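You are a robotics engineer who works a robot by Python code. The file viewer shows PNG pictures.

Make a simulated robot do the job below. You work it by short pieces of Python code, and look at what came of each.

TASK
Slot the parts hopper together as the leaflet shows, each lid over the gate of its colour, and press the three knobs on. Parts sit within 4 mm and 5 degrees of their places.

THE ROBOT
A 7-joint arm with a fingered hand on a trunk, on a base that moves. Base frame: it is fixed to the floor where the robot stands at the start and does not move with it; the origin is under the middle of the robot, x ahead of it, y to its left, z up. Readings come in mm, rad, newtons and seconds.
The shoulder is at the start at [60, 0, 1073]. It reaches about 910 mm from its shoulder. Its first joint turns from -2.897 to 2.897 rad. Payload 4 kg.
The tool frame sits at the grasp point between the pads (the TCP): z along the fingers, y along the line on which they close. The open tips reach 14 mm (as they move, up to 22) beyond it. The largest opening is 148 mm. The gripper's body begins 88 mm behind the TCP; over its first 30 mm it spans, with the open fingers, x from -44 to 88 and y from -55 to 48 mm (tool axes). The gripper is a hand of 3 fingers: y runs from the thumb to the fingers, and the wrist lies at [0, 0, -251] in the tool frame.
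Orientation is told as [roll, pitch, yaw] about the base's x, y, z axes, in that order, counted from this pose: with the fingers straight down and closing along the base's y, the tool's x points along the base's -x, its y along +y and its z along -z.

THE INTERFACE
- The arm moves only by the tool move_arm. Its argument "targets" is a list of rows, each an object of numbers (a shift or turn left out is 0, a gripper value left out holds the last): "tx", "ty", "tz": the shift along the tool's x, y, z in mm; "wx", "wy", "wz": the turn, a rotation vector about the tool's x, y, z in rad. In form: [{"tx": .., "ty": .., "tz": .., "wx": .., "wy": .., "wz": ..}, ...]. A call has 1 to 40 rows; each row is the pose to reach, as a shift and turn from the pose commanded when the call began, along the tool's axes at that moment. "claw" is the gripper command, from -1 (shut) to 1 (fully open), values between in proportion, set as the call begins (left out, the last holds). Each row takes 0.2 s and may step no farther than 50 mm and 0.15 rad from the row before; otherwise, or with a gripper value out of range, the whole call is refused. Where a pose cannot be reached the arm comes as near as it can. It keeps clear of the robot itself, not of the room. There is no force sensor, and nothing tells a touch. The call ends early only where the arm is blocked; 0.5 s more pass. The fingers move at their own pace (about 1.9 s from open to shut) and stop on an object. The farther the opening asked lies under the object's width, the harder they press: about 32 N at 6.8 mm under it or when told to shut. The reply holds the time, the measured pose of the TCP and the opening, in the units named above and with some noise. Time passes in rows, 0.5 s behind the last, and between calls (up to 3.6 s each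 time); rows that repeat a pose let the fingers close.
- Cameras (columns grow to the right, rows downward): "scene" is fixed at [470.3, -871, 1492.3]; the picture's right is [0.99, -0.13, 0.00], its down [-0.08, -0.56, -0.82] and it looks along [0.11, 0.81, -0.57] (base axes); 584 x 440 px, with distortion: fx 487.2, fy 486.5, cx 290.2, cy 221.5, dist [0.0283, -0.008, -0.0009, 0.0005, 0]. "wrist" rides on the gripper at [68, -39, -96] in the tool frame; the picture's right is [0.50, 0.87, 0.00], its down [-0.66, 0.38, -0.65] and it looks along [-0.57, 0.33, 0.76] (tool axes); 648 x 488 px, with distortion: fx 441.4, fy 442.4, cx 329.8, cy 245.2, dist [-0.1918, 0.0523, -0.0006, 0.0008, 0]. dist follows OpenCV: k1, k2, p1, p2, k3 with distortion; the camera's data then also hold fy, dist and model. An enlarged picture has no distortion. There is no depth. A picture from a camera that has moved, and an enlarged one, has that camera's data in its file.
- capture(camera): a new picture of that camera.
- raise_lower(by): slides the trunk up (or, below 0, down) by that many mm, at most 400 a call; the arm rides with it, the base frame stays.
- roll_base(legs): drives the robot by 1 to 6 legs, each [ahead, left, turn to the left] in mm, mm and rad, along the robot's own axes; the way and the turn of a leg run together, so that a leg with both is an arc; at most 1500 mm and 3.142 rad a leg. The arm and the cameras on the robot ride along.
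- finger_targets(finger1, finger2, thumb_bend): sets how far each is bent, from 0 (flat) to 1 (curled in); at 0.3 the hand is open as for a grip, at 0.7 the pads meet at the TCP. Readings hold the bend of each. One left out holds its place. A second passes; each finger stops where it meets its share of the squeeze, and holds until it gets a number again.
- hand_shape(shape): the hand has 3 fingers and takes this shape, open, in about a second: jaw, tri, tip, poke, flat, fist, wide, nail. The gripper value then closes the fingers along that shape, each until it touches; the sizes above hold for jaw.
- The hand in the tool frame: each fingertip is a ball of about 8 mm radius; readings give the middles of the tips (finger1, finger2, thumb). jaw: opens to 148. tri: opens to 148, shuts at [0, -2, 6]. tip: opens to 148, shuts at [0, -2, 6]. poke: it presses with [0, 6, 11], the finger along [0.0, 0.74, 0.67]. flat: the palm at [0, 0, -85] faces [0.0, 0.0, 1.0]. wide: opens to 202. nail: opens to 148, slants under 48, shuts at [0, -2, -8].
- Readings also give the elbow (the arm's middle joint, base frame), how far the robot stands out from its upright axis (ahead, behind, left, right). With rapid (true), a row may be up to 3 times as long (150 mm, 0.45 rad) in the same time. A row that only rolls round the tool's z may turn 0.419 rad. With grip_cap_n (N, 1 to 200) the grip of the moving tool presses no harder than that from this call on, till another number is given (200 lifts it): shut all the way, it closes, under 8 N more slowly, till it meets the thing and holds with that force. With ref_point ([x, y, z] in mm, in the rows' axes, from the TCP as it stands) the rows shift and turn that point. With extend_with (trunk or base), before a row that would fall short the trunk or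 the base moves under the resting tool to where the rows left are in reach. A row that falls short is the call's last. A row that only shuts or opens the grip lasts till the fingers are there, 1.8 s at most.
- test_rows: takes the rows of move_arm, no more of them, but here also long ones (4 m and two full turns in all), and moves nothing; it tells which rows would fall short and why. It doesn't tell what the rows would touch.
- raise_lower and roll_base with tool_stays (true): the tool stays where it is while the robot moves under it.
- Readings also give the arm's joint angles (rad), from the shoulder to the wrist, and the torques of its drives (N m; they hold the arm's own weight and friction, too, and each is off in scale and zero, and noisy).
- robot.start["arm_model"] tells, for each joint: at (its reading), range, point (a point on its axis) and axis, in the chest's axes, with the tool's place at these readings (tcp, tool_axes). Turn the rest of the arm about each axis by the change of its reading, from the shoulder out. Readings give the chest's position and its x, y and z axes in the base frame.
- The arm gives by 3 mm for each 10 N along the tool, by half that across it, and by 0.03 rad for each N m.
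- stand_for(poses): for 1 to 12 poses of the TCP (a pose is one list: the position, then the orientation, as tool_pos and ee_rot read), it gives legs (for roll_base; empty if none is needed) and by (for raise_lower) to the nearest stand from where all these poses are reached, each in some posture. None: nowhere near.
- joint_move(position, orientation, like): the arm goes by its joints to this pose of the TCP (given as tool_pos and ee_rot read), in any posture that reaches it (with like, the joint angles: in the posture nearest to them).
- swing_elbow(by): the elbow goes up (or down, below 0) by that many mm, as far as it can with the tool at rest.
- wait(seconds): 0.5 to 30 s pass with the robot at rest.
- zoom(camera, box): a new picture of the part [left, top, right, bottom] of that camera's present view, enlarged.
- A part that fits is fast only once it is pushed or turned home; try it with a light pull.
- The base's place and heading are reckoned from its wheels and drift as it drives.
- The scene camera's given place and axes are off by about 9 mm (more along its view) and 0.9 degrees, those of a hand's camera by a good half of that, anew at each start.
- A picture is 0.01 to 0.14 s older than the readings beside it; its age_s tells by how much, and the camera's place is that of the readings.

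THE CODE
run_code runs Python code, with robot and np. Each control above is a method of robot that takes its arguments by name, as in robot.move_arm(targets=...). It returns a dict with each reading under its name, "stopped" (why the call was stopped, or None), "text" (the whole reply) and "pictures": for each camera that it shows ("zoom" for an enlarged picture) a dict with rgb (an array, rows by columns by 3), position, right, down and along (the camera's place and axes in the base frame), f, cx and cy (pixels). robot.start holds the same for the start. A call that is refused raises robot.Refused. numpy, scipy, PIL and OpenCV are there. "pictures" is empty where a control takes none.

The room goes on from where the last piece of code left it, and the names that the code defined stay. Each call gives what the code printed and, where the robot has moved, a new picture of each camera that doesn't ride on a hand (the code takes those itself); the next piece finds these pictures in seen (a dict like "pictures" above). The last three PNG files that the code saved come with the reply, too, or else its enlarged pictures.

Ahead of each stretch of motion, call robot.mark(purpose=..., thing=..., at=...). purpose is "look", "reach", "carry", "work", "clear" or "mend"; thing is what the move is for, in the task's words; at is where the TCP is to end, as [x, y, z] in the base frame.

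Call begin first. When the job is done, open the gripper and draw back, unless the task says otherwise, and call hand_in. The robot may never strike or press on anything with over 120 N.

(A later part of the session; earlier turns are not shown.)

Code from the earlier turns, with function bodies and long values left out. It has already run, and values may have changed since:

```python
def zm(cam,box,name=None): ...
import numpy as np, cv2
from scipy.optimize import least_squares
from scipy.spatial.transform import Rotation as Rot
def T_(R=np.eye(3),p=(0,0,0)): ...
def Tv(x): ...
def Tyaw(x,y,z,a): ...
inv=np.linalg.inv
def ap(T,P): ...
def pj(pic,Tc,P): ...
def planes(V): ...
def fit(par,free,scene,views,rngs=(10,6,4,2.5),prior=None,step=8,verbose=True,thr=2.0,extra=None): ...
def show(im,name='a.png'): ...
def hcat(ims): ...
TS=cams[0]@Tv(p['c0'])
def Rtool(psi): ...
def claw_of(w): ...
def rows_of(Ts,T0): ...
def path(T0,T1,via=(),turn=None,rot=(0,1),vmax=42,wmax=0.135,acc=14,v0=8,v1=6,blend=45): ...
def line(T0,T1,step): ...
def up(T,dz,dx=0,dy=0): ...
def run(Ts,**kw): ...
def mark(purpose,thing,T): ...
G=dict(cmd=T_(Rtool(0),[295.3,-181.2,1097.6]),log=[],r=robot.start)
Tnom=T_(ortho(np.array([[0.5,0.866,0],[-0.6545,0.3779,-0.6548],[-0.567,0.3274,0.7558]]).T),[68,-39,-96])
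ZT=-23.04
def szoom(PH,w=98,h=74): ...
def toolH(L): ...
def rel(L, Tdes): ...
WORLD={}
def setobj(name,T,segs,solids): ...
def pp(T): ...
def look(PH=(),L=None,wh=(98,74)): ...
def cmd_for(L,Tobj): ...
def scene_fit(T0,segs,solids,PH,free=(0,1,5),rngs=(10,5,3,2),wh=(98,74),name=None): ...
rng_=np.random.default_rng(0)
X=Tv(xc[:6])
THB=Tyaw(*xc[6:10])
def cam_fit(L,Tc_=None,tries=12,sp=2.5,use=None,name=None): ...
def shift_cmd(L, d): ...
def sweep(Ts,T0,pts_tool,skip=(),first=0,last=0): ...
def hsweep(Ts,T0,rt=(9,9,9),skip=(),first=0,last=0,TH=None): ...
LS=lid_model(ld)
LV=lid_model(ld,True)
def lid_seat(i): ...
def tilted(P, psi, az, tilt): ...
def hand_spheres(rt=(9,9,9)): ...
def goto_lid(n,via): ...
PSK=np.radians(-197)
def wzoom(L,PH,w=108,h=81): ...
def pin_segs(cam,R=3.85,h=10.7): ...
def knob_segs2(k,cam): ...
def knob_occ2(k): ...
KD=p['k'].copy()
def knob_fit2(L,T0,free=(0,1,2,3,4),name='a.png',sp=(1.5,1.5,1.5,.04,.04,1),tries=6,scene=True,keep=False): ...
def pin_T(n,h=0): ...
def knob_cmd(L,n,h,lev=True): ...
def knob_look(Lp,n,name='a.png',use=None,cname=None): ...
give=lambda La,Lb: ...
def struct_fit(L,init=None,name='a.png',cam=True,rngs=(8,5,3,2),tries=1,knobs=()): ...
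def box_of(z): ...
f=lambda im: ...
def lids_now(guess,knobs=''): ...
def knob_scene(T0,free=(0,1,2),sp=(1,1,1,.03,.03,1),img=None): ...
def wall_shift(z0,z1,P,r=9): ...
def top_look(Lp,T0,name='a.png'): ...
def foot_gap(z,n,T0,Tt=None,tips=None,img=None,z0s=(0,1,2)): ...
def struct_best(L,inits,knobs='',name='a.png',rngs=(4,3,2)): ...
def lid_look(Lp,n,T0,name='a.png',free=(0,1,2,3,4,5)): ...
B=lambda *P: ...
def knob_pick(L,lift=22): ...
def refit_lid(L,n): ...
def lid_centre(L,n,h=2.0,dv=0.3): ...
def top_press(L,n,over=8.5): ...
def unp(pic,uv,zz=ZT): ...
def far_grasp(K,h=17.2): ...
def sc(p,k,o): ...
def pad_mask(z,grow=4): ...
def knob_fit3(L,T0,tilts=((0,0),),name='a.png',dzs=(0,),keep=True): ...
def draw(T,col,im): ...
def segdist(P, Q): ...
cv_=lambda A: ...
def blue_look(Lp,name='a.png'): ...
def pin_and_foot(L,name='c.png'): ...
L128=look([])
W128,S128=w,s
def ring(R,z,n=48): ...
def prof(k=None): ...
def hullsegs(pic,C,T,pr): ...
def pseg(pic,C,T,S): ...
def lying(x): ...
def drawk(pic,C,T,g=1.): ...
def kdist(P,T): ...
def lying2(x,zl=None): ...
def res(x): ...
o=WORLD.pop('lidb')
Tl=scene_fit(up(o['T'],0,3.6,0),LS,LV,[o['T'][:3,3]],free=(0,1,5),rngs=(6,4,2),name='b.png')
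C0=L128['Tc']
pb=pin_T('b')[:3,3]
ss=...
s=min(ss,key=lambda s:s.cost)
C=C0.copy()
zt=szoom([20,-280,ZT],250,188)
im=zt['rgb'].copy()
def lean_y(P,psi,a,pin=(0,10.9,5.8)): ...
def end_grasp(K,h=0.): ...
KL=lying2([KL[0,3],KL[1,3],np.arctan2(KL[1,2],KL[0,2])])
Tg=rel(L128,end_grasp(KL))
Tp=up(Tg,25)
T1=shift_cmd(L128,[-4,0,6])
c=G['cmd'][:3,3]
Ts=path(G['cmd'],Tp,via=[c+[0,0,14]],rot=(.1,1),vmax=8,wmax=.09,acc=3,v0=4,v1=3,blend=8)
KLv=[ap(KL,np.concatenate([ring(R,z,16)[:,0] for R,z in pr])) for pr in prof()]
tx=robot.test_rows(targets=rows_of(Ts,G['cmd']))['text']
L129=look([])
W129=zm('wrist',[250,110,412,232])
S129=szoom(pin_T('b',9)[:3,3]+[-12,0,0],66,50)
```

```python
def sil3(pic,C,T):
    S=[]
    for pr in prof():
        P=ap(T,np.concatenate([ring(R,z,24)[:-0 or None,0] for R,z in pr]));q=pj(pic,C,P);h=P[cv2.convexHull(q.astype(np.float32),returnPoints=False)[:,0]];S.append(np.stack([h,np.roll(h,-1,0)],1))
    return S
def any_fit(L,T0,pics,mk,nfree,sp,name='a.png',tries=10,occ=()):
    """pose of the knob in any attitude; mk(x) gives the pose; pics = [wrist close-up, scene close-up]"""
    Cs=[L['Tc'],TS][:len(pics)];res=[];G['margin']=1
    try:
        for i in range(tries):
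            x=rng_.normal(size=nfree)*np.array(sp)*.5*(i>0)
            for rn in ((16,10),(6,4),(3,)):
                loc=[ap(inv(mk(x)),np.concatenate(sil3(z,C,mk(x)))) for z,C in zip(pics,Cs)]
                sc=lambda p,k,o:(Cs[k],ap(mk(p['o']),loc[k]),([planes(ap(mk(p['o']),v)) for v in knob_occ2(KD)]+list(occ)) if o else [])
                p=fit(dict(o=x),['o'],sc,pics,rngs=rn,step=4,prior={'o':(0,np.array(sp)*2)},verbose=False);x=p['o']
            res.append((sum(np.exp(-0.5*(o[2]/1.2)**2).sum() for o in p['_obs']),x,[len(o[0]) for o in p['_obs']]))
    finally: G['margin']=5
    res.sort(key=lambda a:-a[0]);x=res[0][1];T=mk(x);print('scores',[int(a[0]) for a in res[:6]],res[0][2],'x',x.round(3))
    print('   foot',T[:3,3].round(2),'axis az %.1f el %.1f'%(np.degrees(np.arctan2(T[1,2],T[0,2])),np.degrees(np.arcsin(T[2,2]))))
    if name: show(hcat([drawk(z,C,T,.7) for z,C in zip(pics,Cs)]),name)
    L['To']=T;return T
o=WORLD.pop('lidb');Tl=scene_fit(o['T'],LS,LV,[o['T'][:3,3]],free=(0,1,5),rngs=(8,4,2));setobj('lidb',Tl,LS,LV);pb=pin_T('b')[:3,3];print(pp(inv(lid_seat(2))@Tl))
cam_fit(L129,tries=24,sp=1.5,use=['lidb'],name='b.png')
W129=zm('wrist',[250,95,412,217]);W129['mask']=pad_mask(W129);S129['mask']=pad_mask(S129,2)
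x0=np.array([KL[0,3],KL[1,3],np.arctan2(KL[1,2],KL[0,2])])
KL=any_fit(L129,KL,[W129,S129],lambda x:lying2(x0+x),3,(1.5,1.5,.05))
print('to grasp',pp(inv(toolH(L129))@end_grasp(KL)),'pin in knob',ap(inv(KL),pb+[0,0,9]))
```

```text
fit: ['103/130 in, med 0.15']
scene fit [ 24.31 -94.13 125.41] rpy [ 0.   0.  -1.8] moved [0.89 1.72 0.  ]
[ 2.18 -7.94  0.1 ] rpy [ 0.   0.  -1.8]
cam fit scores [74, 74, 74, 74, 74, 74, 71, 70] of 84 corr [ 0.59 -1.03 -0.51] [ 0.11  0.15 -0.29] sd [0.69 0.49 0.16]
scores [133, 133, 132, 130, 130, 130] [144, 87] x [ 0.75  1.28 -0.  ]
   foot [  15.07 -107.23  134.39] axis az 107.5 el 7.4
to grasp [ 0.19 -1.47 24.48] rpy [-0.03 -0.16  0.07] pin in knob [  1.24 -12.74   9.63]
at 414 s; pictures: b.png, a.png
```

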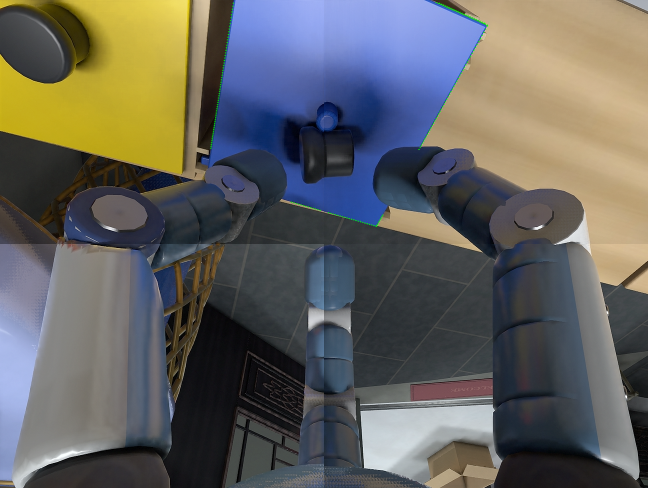

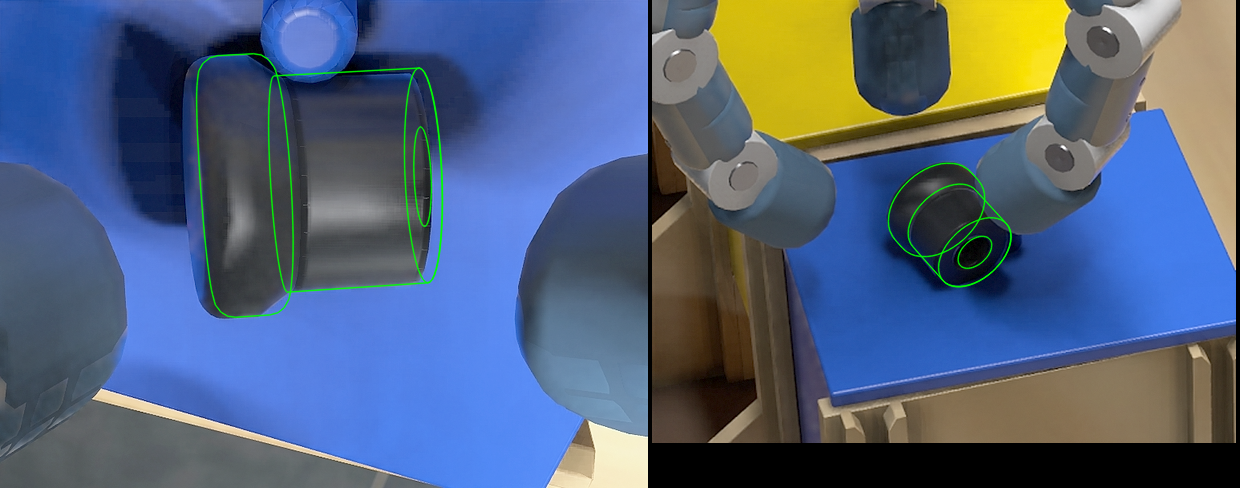

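```python
KL=KL@T_(p=[0,0,.9]);KL[2,3]=pb[2]+9.0
Tg=shift_cmd(L129,end_grasp(KL,.3)[:3,3]-toolH(L129)[:3,3])
mark('mend','knob',Tg);run(path(G['cmd'],Tg,vmax=8,acc=3,v0=4,v1=2))
L130=look([]);cam_fit(L130,Tc_=L129['Tc']@inv(L129['cmd']@Tnom)@(L130['cmd']@Tnom),tries=20,sp=1.2,use=['lidb'])
print('tips in knob',[ap(inv(KL)@toolH(L130),np.array(t,float)).round(1) for t in L130['r']['fingertips']],'over lid',[round(float(ap(toolH(L130),np.array(t,float))[2]-pb[2]),1) for t in L130['r']['fingertips']])
W=zm('wrist',[230,105,430,255]);S=szoom(pin_T('b',9)[:3,3]+[-12,0,0],66,50)
show(hcat([drawk(W,L130['Tc'],KL,.7),drawk(S,TS,KL,.55)]),'a.png')
```

```text
t 415.1 tcp [ 480.6 -137.6  966.6] m-c [-2.14 -1.13  1.98] grip 35.2 chest 1148.5 tq2,4 -9.84 -4.41
cam fit scores [99, 99, 99, 99, 91, 91, 88, 85] of 106 corr [-0.44 -0.35  0.45] [ 0.04 -0.2  -0.14] sd [0.42 0.3  0.08]
tips in knob [array([ -2.6,  -2.3, -12. ]), array([ 0.3, 35.1, 11. ]), array([ 3.1, -3.7, 32.8])] over lid [10.0, 10.1, 10.2]
at 415 s; pictures: scene, a.png
```

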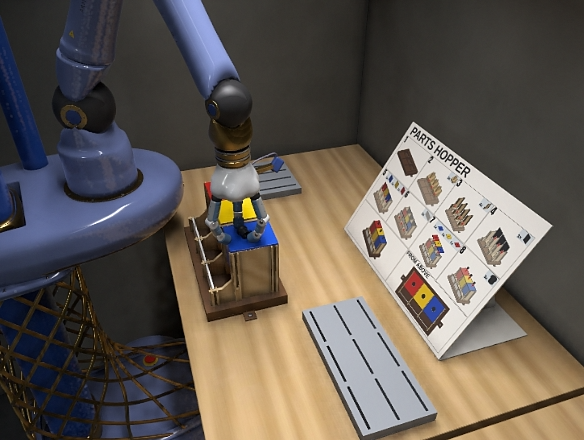

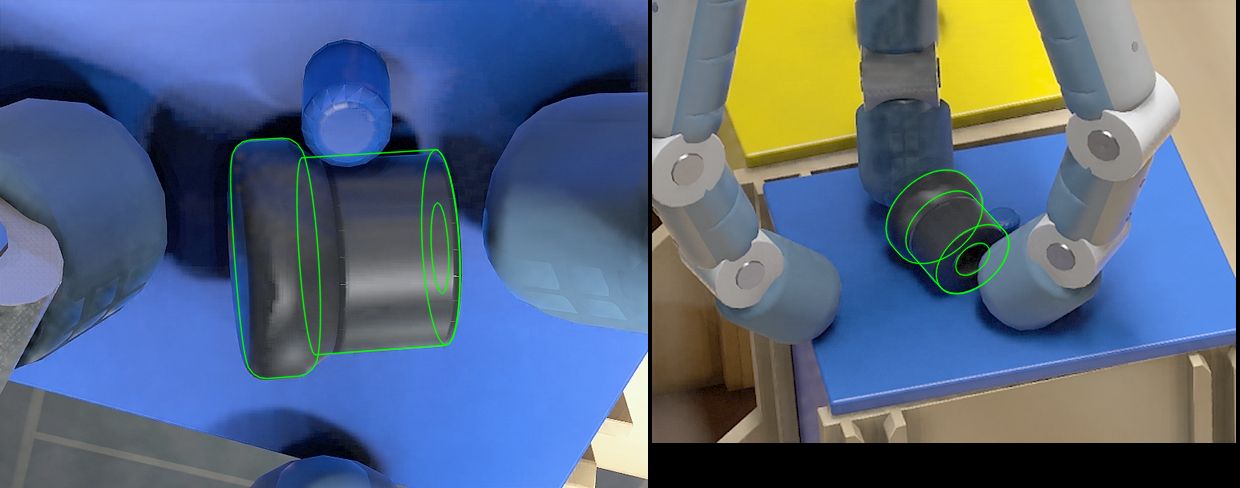

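```python
def fingers(**kw):
    r=robot.finger_targets(**kw);G['r']=r;print('bend',r['bend'],r['fingertips']);return r
mark('mend','knob',G['cmd'])
fingers(finger1=0.66,thumb_bend=0.66)
c=G['cmd'].copy();T=shift_cmd(L130,[-3,-1,14])
run(path(c,T,vmax=5,acc=2,v0=2,v1=3))
L131=look([]);cam_fit(L131,Tc_=L130['Tc']@inv(L130['cmd']@Tnom)@(L131['cmd']@Tnom),tries=20,sp=1.2,use=['lidb'])
T0=L131['Tc']@inv(L130['Tc'])@KL
W=zm('wrist',[230,105,430,255]);S=szoom(ap(T0,[0,0,9]),66,50);W['mask']=pad_mask(W);S['mask']=pad_mask(S,2);M9=T_(p=[0,0,9.])
any_fit(L131,T0,[W,S],lambda x:T0@M9@Tv(np.r_[x,0])@inv(M9),5,(1.5,1.5,1.5,.1,.1),tries=12)
print('tips in knob',[ap(inv(L131['To'])@toolH(L131),np.array(t,float)).round(1) for t in L131['r']['fingertips']],L131['r']['bend'])
```

```text
bend [0.64, 0.6, 0.66] [[15.7, 10.4, 6.8], [-22.4, 12.6, 6.2], [-0.5, -15.4, 5.9]]
t 417.7 tcp [ 477.5 -138.9  980.7] m-c [-2.48 -0.89  2.08] grip 14.8 chest 1148.5 tq2,4 -9.66 -5.06
cam fit scores [81, 80, 80, 80, 80, 80, 80, 80] of 87 corr [ 0.54 -0.21  0.29] [ 0.16 -0.03  0.08] sd [0.65 0.4  0.12]
scores [178, 178, 177, 168, 165, 165] [183, 52] x [-0.79  1.4  -0.74  0.   -0.07]
   foot [  11.08 -108.83  147.92] axis az 107.4 el 11.4
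tips in knob [array([-1. , -1.5, -3.9]), array([ 1.3, 33.7, 11.6]), array([ 3.5,  0.7, 24.8])] [0.64, 0.6, 0.65]
at 418 s; pictures: scene, a.png
```

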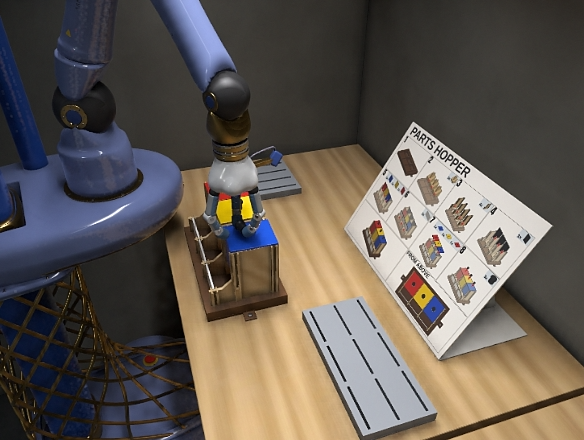

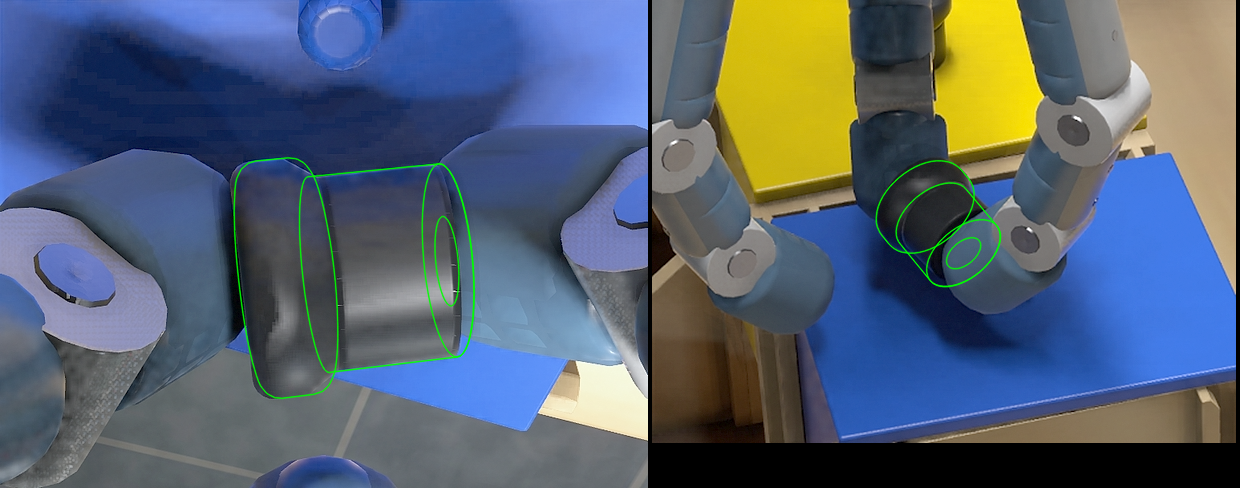

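```python
L=L131;K=L['To'];a=np.arctan2(K[1,2],K[0,2]);dR=Rot.from_euler('z',np.radians(30)-a).as_matrix()
Kd=T_(dR@K[:3,:3],[15,-265,ZT+9.0+4.5]);Tpre=cmd_for(L,Kd);c=G['cmd'][:3,3]
Ts=path(G['cmd'],Tpre,via=[c+[0,-10,10],B(18,-235,165),Tpre[:3,3]+[0,0,50]],rot=(.05,.8),vmax=30,wmax=.13,acc=6,v0=5,v1=3,blend=40)
kp=ap(inv(toolH(L))@K,np.concatenate(knob_occ2(KD)))
print(len(Ts));assert sweep(Ts,G['cmd'],kp,first=12)>6 and hsweep(Ts,G['cmd'],rt=(18,26,16),first=12)>6
tx=robot.test_rows(targets=rows_of(Ts,G['cmd']))['text'];assert tx.startswith('every row'),tx
mark('mend','knob',up(Tpre,-4));run(Ts)
def table_look(Lp,T0=None,name='a.png',sp=(1.5,1.5,1.5,.1,.1),mk=None,nf=5):
    L=look([]);cam_fit(L,tries=12,sp=1.5,use=['base','rackP'],name='b.png')
    T0=L['Tc']@inv(Lp['Tc'])@Lp['To'] if T0 is None else T0
    W=zm('wrist',[230,115,430,265]);S=szoom(ap(T0,[0,0,9]),80,60);W['mask']=pad_mask(W);S['mask']=pad_mask(S,2);M9=T_(p=[0,0,9.]);L['kz']=[W,S]
    any_fit(L,T0,[W,S],(lambda x:T0@M9@Tv(np.r_[x,0])@inv(M9)) if mk is None else mk,nf,sp,tries=12,name=name);K=L['To']
    print('   lowest',[round(float(ap(K,ring(R,z)[:,0])[:,2].min()-ZT),1) for R,z in ((9.06,0),(10.92,14.1))],'tips in knob',[ap(inv(K)@toolH(L),np.array(t,float)).round(1).tolist() for t in L['r']['fingertips']],'tips over table',[round(float(ap(toolH(L),np.array(t,float))[2]-ZT),1) for t in L['r']['fingertips']])
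    return L
L132=table_look(L131)
```

```text
17
   clearance [('lidb', 11.7), ('s3', 23.9), ('pg2', 24.5)]
   hand clearance [('lidb', 16.8), ('s3', 24.5), ('pg2', 25.6)]
t 421.6 tcp [ 524.4 -285.1  822.5] m-c [-3.23 -1.52  2.42] grip 14.7 chest 1148.7 tq2,4 -16.73 -3.46
cam fit scores [51, 51, 51, 51, 51, 51, 51, 51] of 54 corr [-0.44 -1.86 -3.31] [-0.03 -0.16  0.05] sd [1.21 0.72 1.64]
scores [181, 181, 181, 180, 180, 180] [188, 58] x [ 0.48  0.17 -0.15 -0.01  0.01]
   foot [  14.   -269.4    -7.59] axis az 29.9 el 10.6
   lowest [7.4, 8.2] tips in knob [[-1.3, -1.6, -3.8], [0.8, 33.5, 12.0], [2.9, 0.5, 24.9]] tips over table [16.9, 17.4, 18.0]
at 422 s; pictures: scene, b.png, a.png
```

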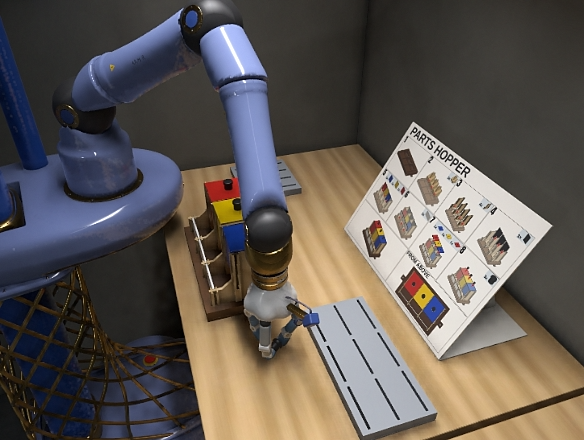

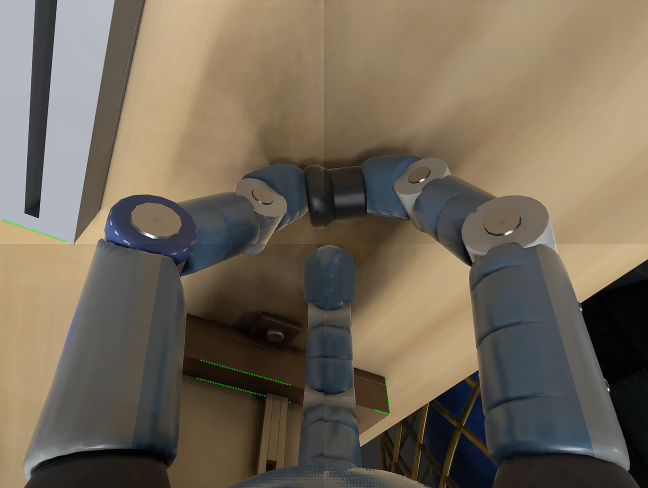

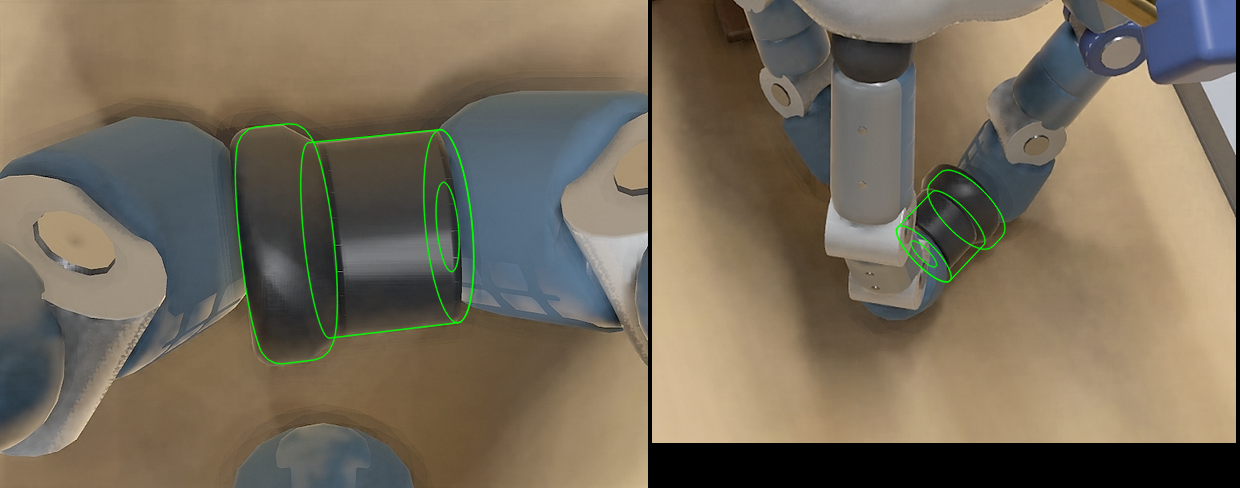

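```python
T=shift_cmd(L132,[0,0,-7.0])
run(line(G['cmd'],T,1.8))
print(G['r']['joint torques'])
fingers(finger1=0.6,thumb_bend=0.6)
L133=look([]);L133['Tc']=L132['Tc']@inv(L132['Tr'])@L133['Tr']
def rest_fit(L,K0,name='a.png',sp=(2,2,.08,1.5)):
    """knob lying on the table; the tool's height is freed with it, from the two views"""
    W=zm('wrist',[230,105,430,255]);S=szoom(ap(K0,[0,0,9]),80,60);W['mask']=pad_mask(W);S['mask']=pad_mask(S,2);L['kz']=[W,S]
    x0=np.array([K0[0,3],K0[1,3],np.arctan2(K0[1,2],K0[0,2])])
    K=any_fit(L,K0,[W],lambda x:lying2(x0+x[:3],ZT+x[3]),4,sp,tries=12,name=None)
    Ks=any_fit(dict(Tc=TS),K0,[S],lambda x:lying2(np.r_[K[:2,3],np.arctan2(K[1,2],K[0,2])]+x,ZT),3,(2,2,.03),tries=12,name=None)
    L['Tc']=T_(p=Ks[:3,3]-K[:3,3])@L['Tc'];K=T_(K[:3,:3],Ks[:3,3]);L['To']=K;print('   camera shifted',Ks[:3,3]-L['To'][:3,3])
    show(hcat([drawk(W,L['Tc'],K,.7),drawk(S,TS,K,.7)]),name)
    print('   tips in knob',[ap(inv(K)@toolH(L),np.array(t,float)).round(1).tolist() for t in L['r']['fingertips']],'over table',[round(float(ap(toolH(L),np.array(t,float))[2]-ZT),1) for t in L['r']['fingertips']]);return K
KL=rest_fit(L133,L132['To'])
```

```text
t 422.5 tcp [ 526.8 -285.8  816.3] m-c [-0.83 -2.22  3.22] grip 14.7 chest 1148.7 tq2,4 -16.93 -3.31
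[0.32, -16.93, -3.21, -3.31, 0.08, -0.13, 0.03]
bend [0.6, 0.6, 0.6] [[22.7, 13.1, 6.2], [-22.4, 12.6, 6.2], [0.5, -26.0, 6.7]]
scores [153, 153, 153, 144, 144, 144] [206] x [ 1.64 -1.59  0.05  0.18]
   foot [  15.63 -270.99  -14.72] axis az 32.9 el 7.4
scores [60, 60, 60, 60, 58, 58] [78] x [-1.64  1.9  -0.  ]
   foot [  13.99 -269.09  -14.9 ] axis az 32.8 el 7.4
   camera shifted [0. 0. 0.]
   tips in knob [[-3.7, -2.6, -11.4], [0.0, 34.8, 13.6], [2.7, -5.6, 33.0]] over table [11.2, 10.7, 10.6]
at 424 s; pictures: scene, a.png
```

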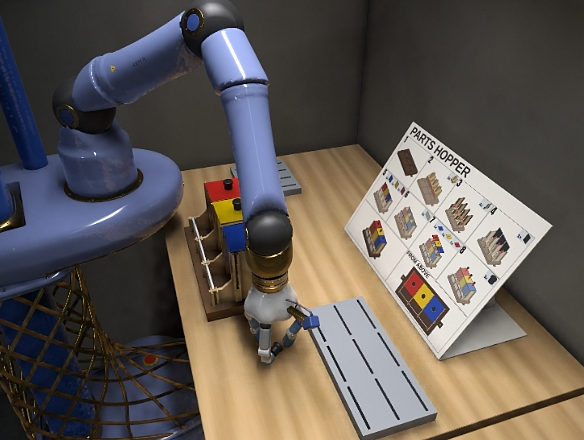

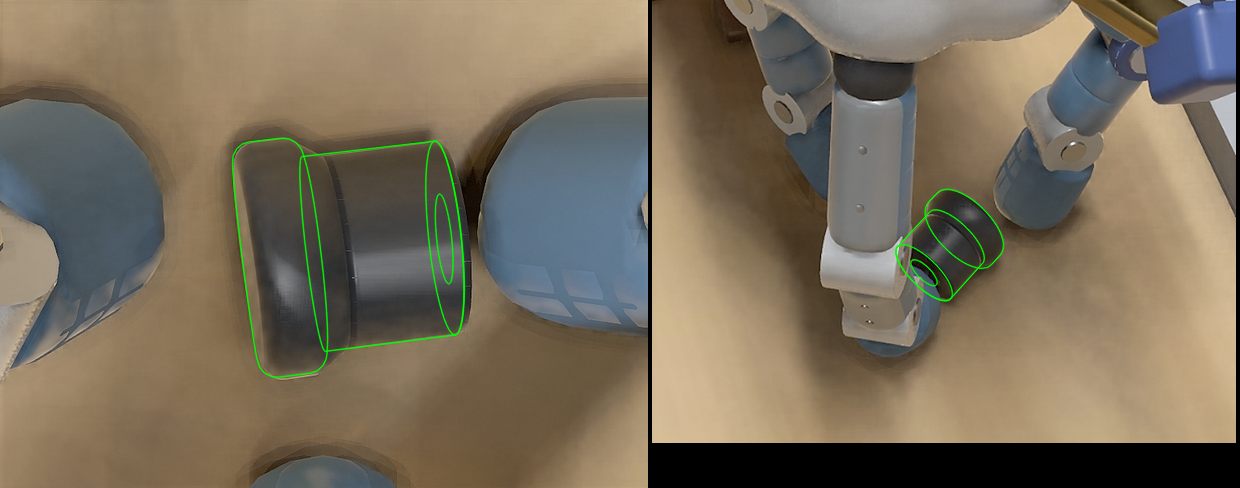

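```python
EL=np.radians(11)
KL=rest_fit(L133,KL,name=None) if 0 else KL
W,S=L133['kz'];x0=np.array([KL[0,3],KL[1,3],np.arctan2(KL[1,2],KL[0,2])])
KL=any_fit(L133,KL,[W],lambda x:lying2(x0+x[:3],ZT+x[3]),4,(1,1,.04,1),tries=12,name='c.png')
PIN=(0,10.4,6.1)
def side_grasp(K,a=0,dz=0): return lean_y(ap(K,[0,0,15.2])+[0,0,dz],np.arctan2(K[1,2],K[0,2])+np.pi/2,a,PIN)
Tg=rel(L133,side_grasp(KL));Tp=up(Tg,5);c=G['cmd'][:3,3]
Ts=path(G['cmd'],Tp,via=[c+[0,0,27],Tg[:3,3]+[0,0,27]],rot=(.28,.72),vmax=12,wmax=.2,acc=4,v0=5,v1=3,blend=8)
setobj('lying',np.eye(4),[],[ap(KL,np.concatenate([ring(R,z,16)[:,0] for R,z in pr])) for pr in prof()])
def tipgap(Ts,T0,L,K):
    full=[];prev=T0
    for T in Ts: full+=line(prev,T,2);prev=T
    g=[min(kdist(ap(toolH(L)@inv(L['cmd'])@T,np.array(t,float)),K)-8.5 for t in L['r']['fingertips']) for T in full];return np.round(g[::2],1)
print(len(Ts),tipgap(Ts,G['cmd'],L133,KL));WORLD.pop('lying')
print(robot.test_rows(targets=rows_of(Ts,G['cmd']))['text'][:120]);print([round(float(np.linalg.norm(Rot.from_matrix(a[:3,:3].T@b[:3,:3]).as_rotvec())),2) for a,b in zip([G['cmd']]+Ts,Ts)])
```

```text
scores [179, 179, 179, 179, 179, 179] [212] x [-0.45  0.23 -0.02 -0.85]
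   foot [  13.54 -268.86  -15.84] axis az 31.8 el 11.0
8 [ 1.8  1.3  2.1  3.9  6.1  8.7 11.6 13.  14.8 13.6 13.5 11.3  9.4  7.5  5.7  4.4  3.6]
every row is in reach
fingertips at the last pose, as now bent (base frame): [[547.0, -307.0, 815.0], [517.0, -275.0, 81
[0.0, 0.0, 0.14, 0.17, 0.17, 0.08, 0.0, 0.0]
at 424 s; pictures: scene, c.png
```

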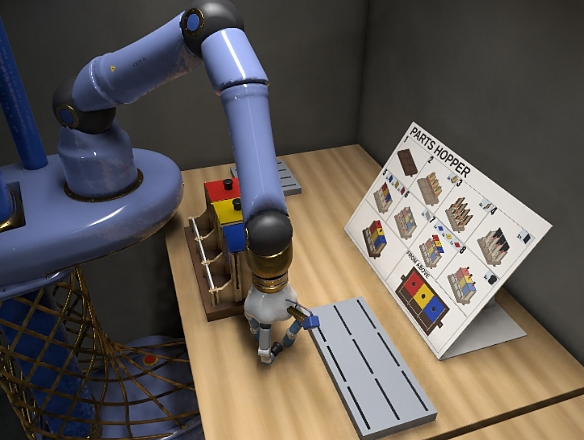

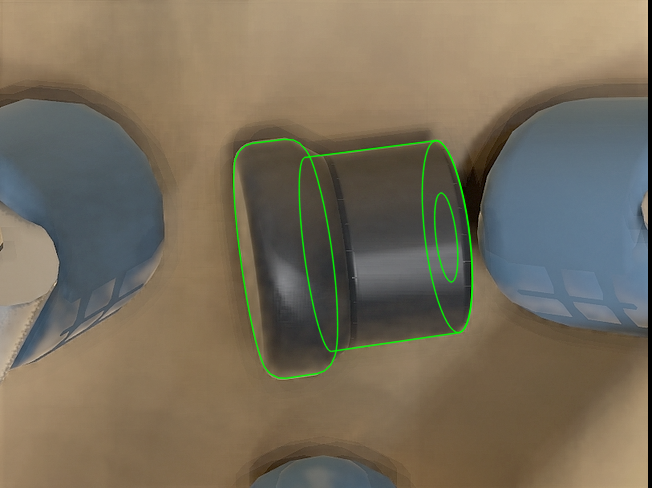

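```python
ax=THB[:3,:3]@np.r_[KL[:2,2],0];ax/=np.linalg.norm(ax)
Ts=path(G['cmd'],Tp,via=[c-2.2*ax+[0,0,8],c-2.2*ax+[0,0,27],Tg[:3,3]+[0,0,27]],rot=(.28,.75),vmax=11,wmax=.135,acc=4,v0=4,v1=3,blend=8)
print(len(Ts),tipgap(Ts,G['cmd'],L133,KL))
mark('mend','knob',Tg);run(Ts)
L134=look([]);L134['Tc']=L133['Tc']@inv(L133['Tr'])@L134['Tr']
W=zm('wrist',[230,130,430,280]);W['mask']=pad_mask(W);S=szoom(ap(KL,[0,0,9]),80,60);x0=np.array([KL[0,3],KL[1,3],np.arctan2(KL[1,2],KL[0,2])])
K=any_fit(L134,KL,[W],lambda x:lying2(x0+x[:3],ZT+x[3]),4,(2,2,.04,1.5),tries=16,name=None)
show(hcat([drawk(W,L134['Tc'],K,.7),drawk(S,TS,KL,.7)]),'a.png')
print('to grasp',pp(inv(toolH(L134))@side_grasp(K)),[ap(inv(K)@toolH(L134),np.array(t,float)).round(1).tolist() for t in L134['r']['fingertips']])
```

```text
9 [ 2.2  2.6  3.5  5.3  7.3  9.4 11.8 13.3 14.6 14.8 13.7 12.6 10.8  9.3  7.4  5.8  4.5  3.6]
t 425.7 tcp [ 542.  -281.9  818.7] m-c [-1.68 -1.02  0.86] grip 30.4 chest 1148.7 tq2,4 -17.77 -3.84
scores [182, 182, 182, 181, 181, 181] [220] x [ 0.2  -0.63  0.   -0.97]
   foot [  13.74 -269.49  -15.96] axis az 32.0 el 11.0
to grasp [0.51 0.64 3.06] rpy [-0.08  0.12 -0.17] [[-3.8, -22.5, 14.3], [-3.2, 23.0, 14.3], [4.6, -0.1, 52.0]]
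at 426 s; pictures: scene, a.png
```

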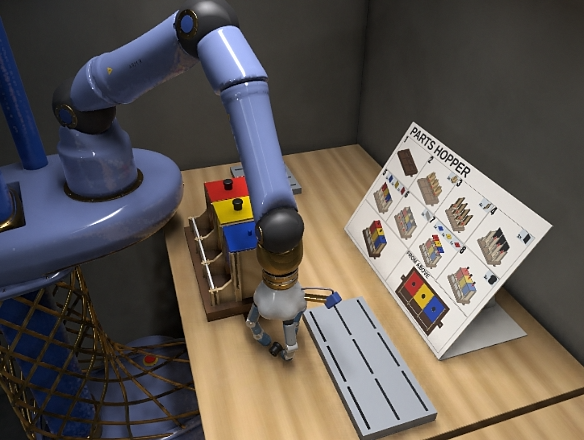

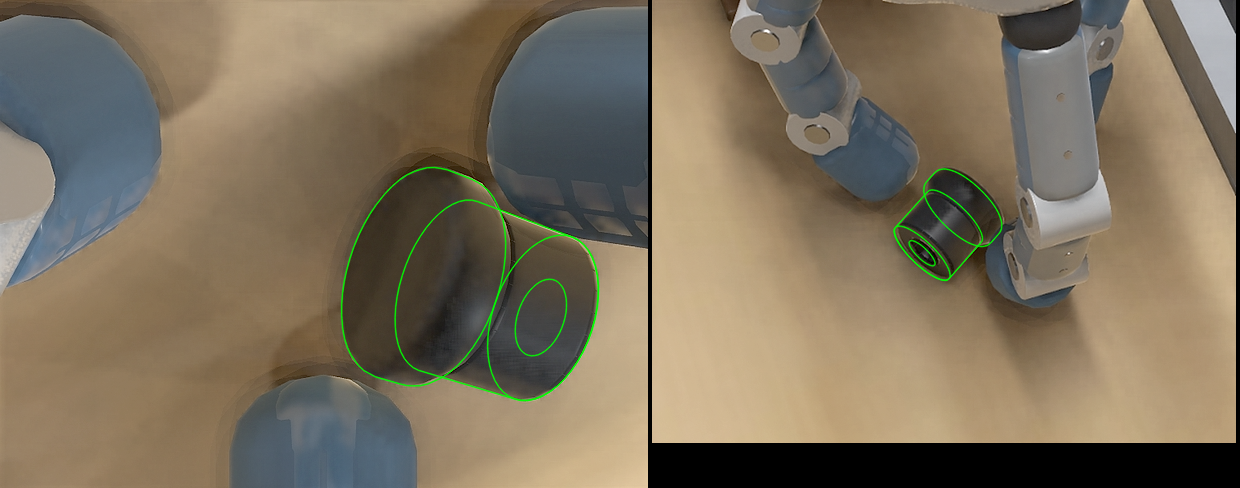

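```python
KL=K;Tg=shift_cmd(L134,side_grasp(K)[:3,3]-toolH(L134)[:3,3])
run(line(G['cmd'],Tg,1.6))
fingers(finger1=0.65,finger2=0.65)
T=up(Tg,10);mark('mend','knob',T);run(path(G['cmd'],T,vmax=4,acc=2,v0=2,v1=3))
def held_look(Lp,Kt,name='a.png',sp=(1.5,1.5,1.5,.1,.1)):
    """Kt: expected knob pose in the tool; wrist view only, the scene view is shown for a check"""
    L=look([]);L['Tc']=Lp['Tc']@inv(Lp['Tr'])@L['Tr'];T0=toolH(L)@Kt
    W=zm('wrist',[230,130,450,295]);W['mask']=pad_mask(W);S=szoom(ap(T0,[0,0,9]),80,60);L['kz']=[W,S];M9=T_(p=[0,0,15.])
    K=any_fit(L,T0,[W],lambda x:T0@M9@Tv(np.r_[x,0])@inv(M9),5,sp,tries=16,name=None)
    show(hcat([drawk(W,L['Tc'],K,.7),drawk(S,TS,K,.7)]),name)
    print('   tips in knob',[ap(inv(K)@toolH(L),np.array(t,float)).round(1).tolist() for t in L['r']['fingertips']],'lowest',round(float(ap(K,ring(9.06,0)[:,0])[:,2].min()-ZT),1));return L
L135=held_look(L134,inv(side_grasp(KL))@KL)
```

```text
t 426.5 tcp [ 540.6 -282.8  818. ] m-c [-2.95 -1.12  3.23] grip 30.4 chest 1148.7 tq2,4 -16.95 -4.11
bend [0.63, 0.65, 0.6] [[18.1, 9.9, 7.7], [-16.1, 7.9, 6.4], [0.5, -26.0, 6.7]]
t 428.8 tcp [ 539.8 -283.6  827.2] m-c [-3.75 -1.92  2.43] grip 26.2 chest 1148.7 tq2,4 -17.5 -3.92
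scores [138, 137, 137, 137, 137, 137] [157] x [ 1.41 -0.19  1.06  0.08 -0.04]
   foot [  13.24 -268.23   -5.72] axis az 27.2 el 13.5
   tips in knob [[-0.1, -18.0, 14.5], [-1.3, 16.2, 15.2], [7.6, 2.4, 49.4]] lowest 9.4
at 429 s; pictures: scene, a.png
```

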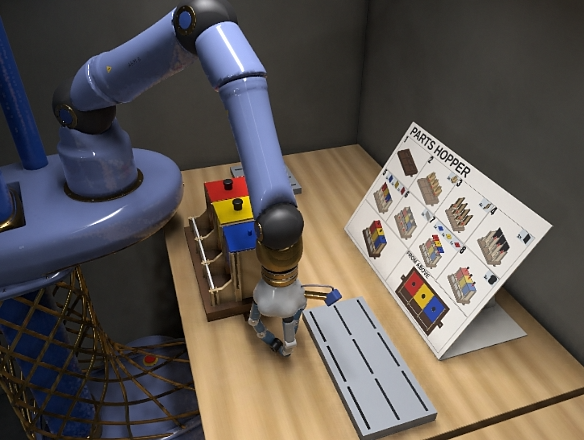

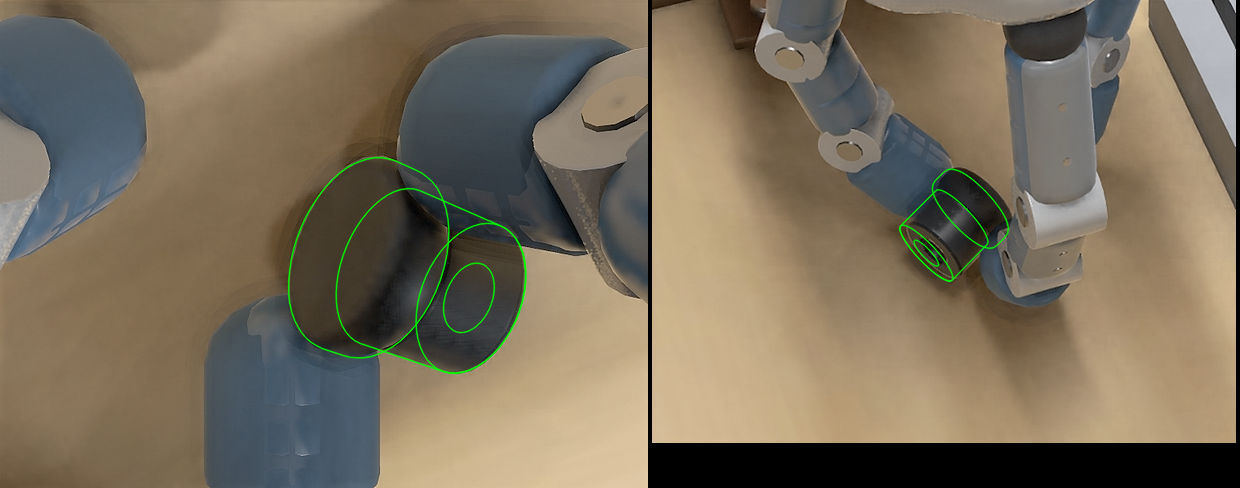

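```python
L=L135;K=L['To'];az=np.arctan2(K[1,2],K[0,2]);Pp=ap(K,[0,0,15.]);axr=np.array([np.sin(az),-np.cos(az),0])
def turned(a,dz=0):
    Rr=Rot.from_rotvec(axr*np.radians(a)).as_matrix();return T_(Rr,Pp+[0,0,dz]-Rr@Pp)
angs=[3,9,16.5,24,31.5,39,46.5,54,60,64]
Ts=[rel(L,turned(a,1.5*np.sin(np.pi*a/80))@toolH(L)) for a in angs]
Cs_,Rs_=hand_spheres((19,19,26))
for a in (0,30,50,64): 
    P=ap(turned(a)@toolH(L),Cs_);Kk=turned(a)@K;print(a,'hand over table %.1f'%((P[:,2]-Rs_).min()-ZT),'knob %.1f'%(ap(Kk,ring(9.06,0)[:,0])[:,2].min()-ZT),'el %.1f'%np.degrees(np.arcsin(Kk[2,2])),'wrist',ap(THB@turned(a)@toolH(L),[0,0,-251.]).round(0))
assert hsweep(Ts,G['cmd'],rt=(19,19,26))>10
tx=robot.test_rows(targets=rows_of(Ts,G['cmd']))['text'];assert tx.startswith('every row'),tx
mark('mend','knob',Ts[-1]);run(Ts)
L136=held_look(L135,inv(toolH(L135))@K,sp=(1,1,1,.06,.06))
```

```text
0 hand over table 13.8 knob 9.4 el 13.5 wrist [ 541. -285. 1080.]
30 hand over table 12.8 knob 4.8 el 43.5 wrist [ 439. -365. 1050.]
50 hand over table 11.9 knob 4.2 el 63.5 wrist [ 383. -409.  995.]
64 hand over table 11.4 knob 5.1 el 77.5 wrist [ 354. -431.  943.]
   hand clearance [('rackP', 27.5), ('s3', 70.2), ('lidb', 71.7)]
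t 431.2 tcp [ 531.4 -290.7  833.1] m-c [-2.99 -1.66  3.21] grip 26.6 chest 1147.5 tq2,4 -18.57 -3.11
scores [122, 122, 122, 122, 122, 122] [151] x [-0.32 -0.37  0.2   0.02  0.01]
   foot [  29.94 -259.1   -13.45] axis az 19.6 el 76.7
   tips in knob [[0.2, -17.6, 14.6], [-1.0, 16.6, 14.7], [7.5, 3.4, 49.2]] lowest 8.3
at 431 s; pictures: scene, a.png
```

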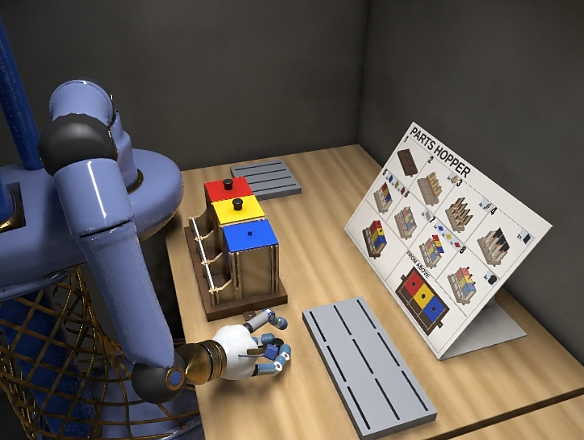

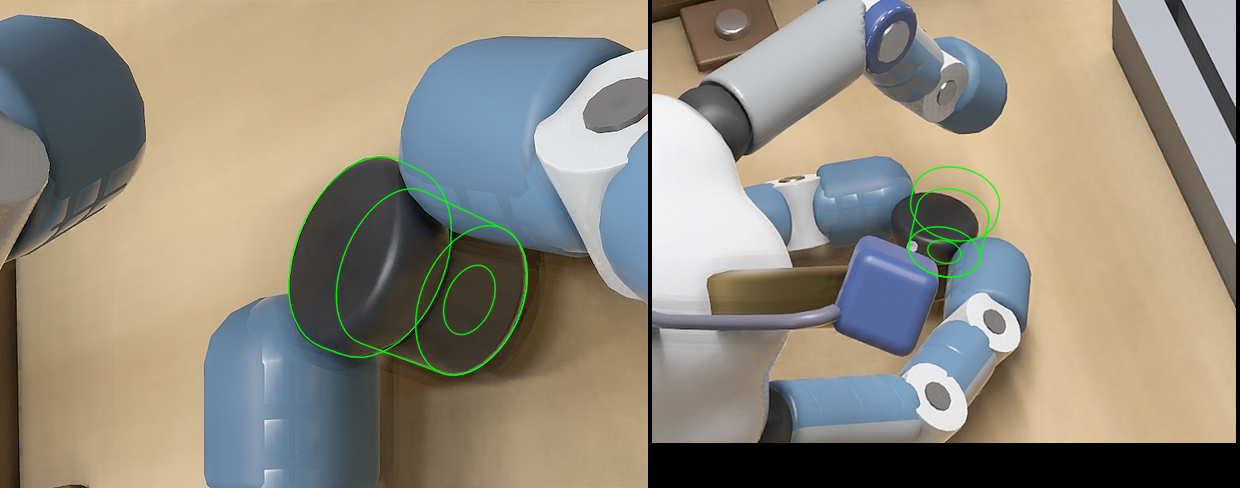

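```python
L=L136;Kc=inv(L['Tc'])@L['To']
offs=[]
for Lx,Kx in ((L133,L133['To']),(L134,L134['To'])):
    Kr=inv(THB)@Lx['Tr']@X@inv(Lx['Tc'])@Kx;print('resting knob by the readings',Kr[:3,3],'true z',ZT+9.06*np.cos(EL));offs.append(np.array([14.0,-269.1,ZT+9.06*np.cos(EL)])-Kr[:3,3])
off=np.mean(offs,0);print('off',offs)
L['Tc']=T_(p=off)@inv(THB)@L['Tr']@X;K=L['Tc']@Kc;L['To']=K
print('by readings',K[:3,3],'lowest',ap(K,ring(9.06,0)[:,0])[:,2].min()-ZT,np.degrees(np.arcsin(K[2,2])))
S=L['kz'][1];Pq=np.array([(892,222),(897,206),(912,196),(932,192),(952,196),(969,208),(978,226),(976,238)],float)-[652,0]
def rs(x): return np.r_[segdist(Pq,hullsegs(S,TS,T_(p=x)@K,prof()[1]))/1.,x/2.]
s=least_squares(rs,np.zeros(3));K2=T_(p=s.x)@K;print('with scene',s.x,'lowest',ap(K2,ring(9.06,0)[:,0])[:,2].min()-ZT)
f=lambda im:cv2.resize(im[140:340,180:380],(600,600),interpolation=cv2.INTER_CUBIC)
show(hcat([f((255*(S['rgb']/255.)**.6).astype(np.uint8)),f(drawk(S,TS,K,.6)),f(drawk(S,TS,K2,.6))]),'a.png')
```

```text
resting knob by the readings [  12.79 -268.17  -16.98] true z -14.989568081240302
resting knob by the readings [  13.44 -268.14  -16.94] true z -14.989568081240302
off [array([ 1.21, -0.93,  1.99]), array([ 0.56, -0.96,  1.95])]
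by readings [  23.6  -262.31  -15.82] lowest 5.936112566028996 76.45013434373193
with scene [ 0.   -0.26 -1.19] lowest 4.743407403803211
at 431 s; pictures: a.png
```

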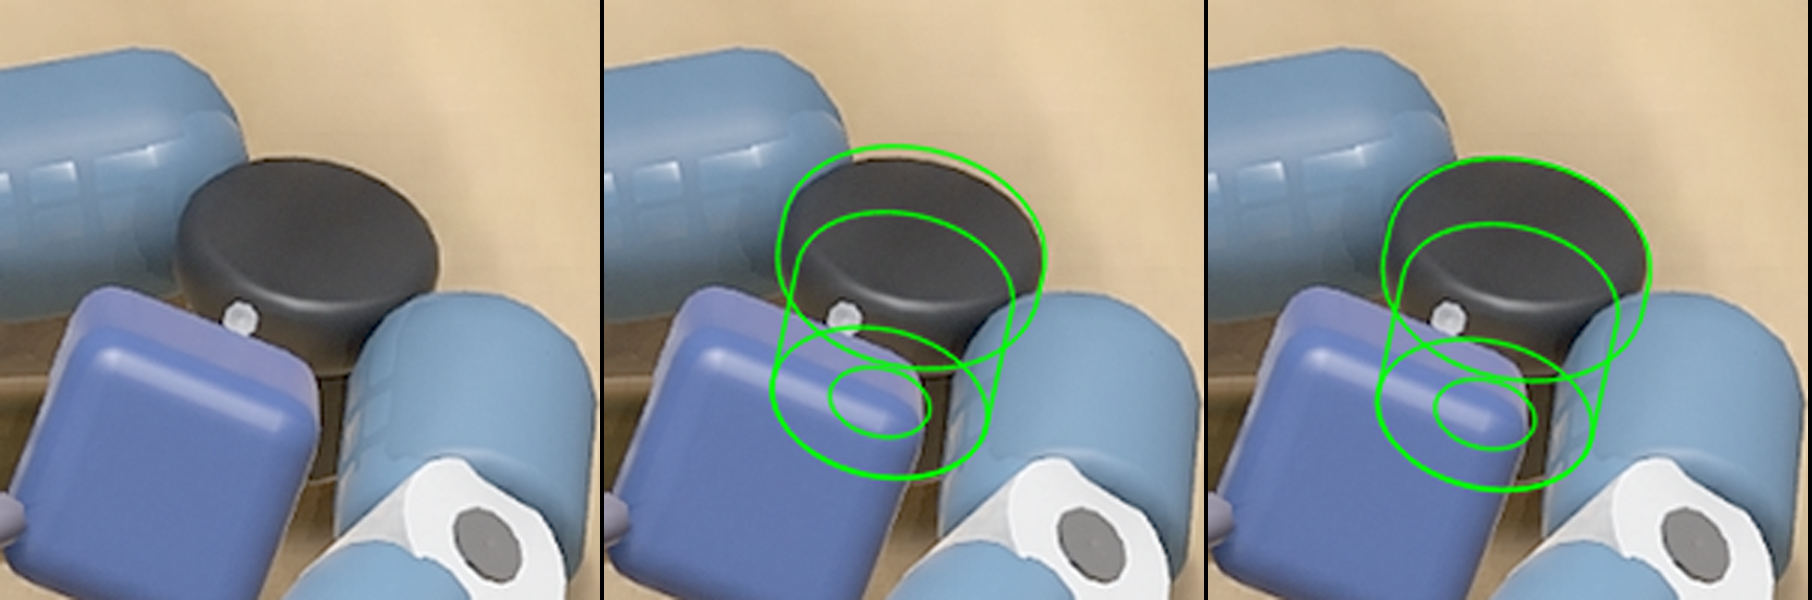

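```python
L136['Tc']=T_(p=s.x)@L136['Tc'];L136['To']=K2;off=off+s.x
T=shift_cmd(L136,[0,0,-5.8]);tq0=G['r']['joint torques']
run(line(G['cmd'],T,1.3));print(tq0,G['r']['joint torques'])
def held_look2(Lp,name='a.png',sp=(1,1,1,.08,.08),T0=None):
    L=look([]);L['Tc']=T_(p=off)@inv(THB)@L['Tr']@X;T0=L['Tc']@inv(Lp['Tc'])@Lp['To'] if T0 is None else T0
    W=zm('wrist',[230,130,450,295]);W['mask']=pad_mask(W);S=szoom(ap(Lp['To'],[0,0,9]),80,60);L['kz']=[W,S];M9=T_(p=[0,0,15.])
    K=any_fit(L,T0,[W],lambda x:T0@M9@Tv(np.r_[x,0])@inv(M9),5,sp,tries=16,name=None)
    show(hcat([drawk(W,L['Tc'],K,.7),drawk(S,TS,K,.7)]),name)
    print('   tips in knob',[ap(inv(K)@toolH(L),np.array(t,float)).round(1).tolist() for t in L['r']['fingertips']],'lowest',round(float(ap(K,ring(9.06,0)[:,0])[:,2].min()-ZT),1));return L
L137=held_look2(L136)
```

```text
t 432.3 tcp [ 531.3 -290.2  827.7] m-c [-3.09 -1.16  3.61] grip 26.6 chest 1147.5 tq2,4 -18.22 -3.61
[0.85, -18.57, 1.82, -3.11, 0.51, 0.74, 0.03] [0.31, -18.22, 1.24, -3.61, 0.38, 0.72, -0.02]
scores [126, 126, 126, 126, 126, 126] [150] x [-0.2  -0.05  0.36 -0.   -0.01]
   foot [  23.14 -263.01  -21.61] axis az 22.2 el 77.0
   tips in knob [[0.4, -17.6, 14.2], [-1.7, 15.6, 13.1], [8.1, 3.4, 48.8]] lowest 0.2
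at 432 s; pictures: scene, a.png
```

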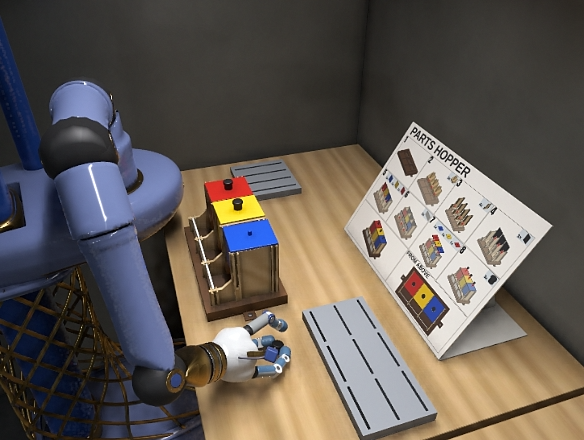

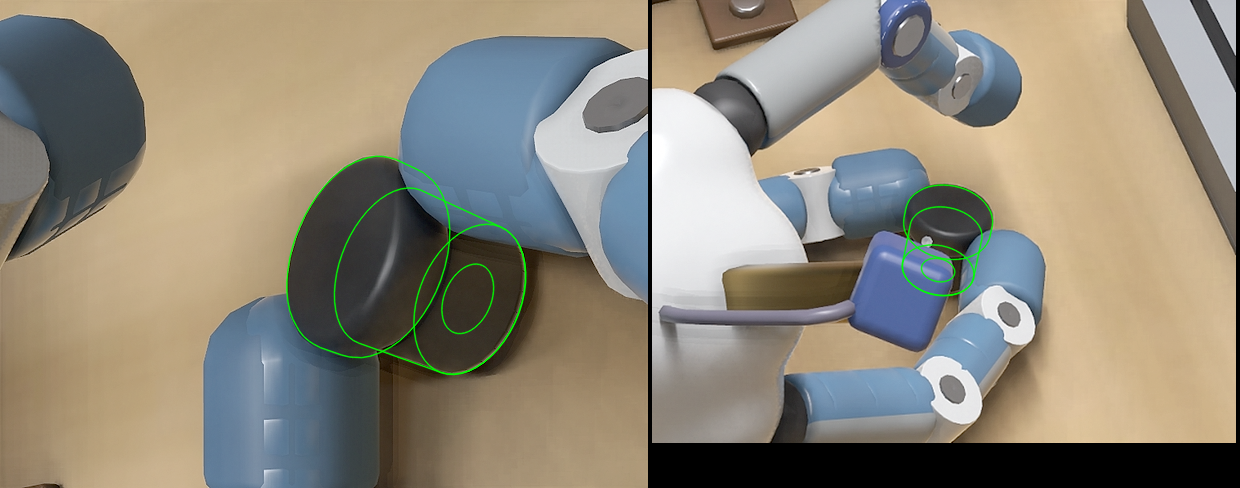

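```python
fingers(finger1=0.6,finger2=0.6)
K=L137['To'];az=np.arctan2(K[1,2],K[0,2]);Tu=Tyaw(K[0,3]-.2*np.cos(az),K[1,3]-.2*np.sin(az),ZT,0)
L138=held_look2(L137,T0=Tu,sp=(1.5,1.5,1,.03,.03))
```

```text
bend [0.6, 0.61, 0.6] [[22.3, 12.6, 5.8], [-21.6, 12.6, 5.6], [0.5, -26.0, 6.7]]
scores [183, 183, 183, 183, 183, 180] [214] x [-0.99 -1.36  0.56  0.01 -0.01]
   foot [  22.1  -264.34  -23.33] axis az -141.5 el 89.3
   tips in knob [[13.0, -17.4, 14.7], [-8.8, 20.6, 11.7], [17.1, 12.6, 47.1]] lowest 0.5
at 433 s; pictures: scene, a.png
```

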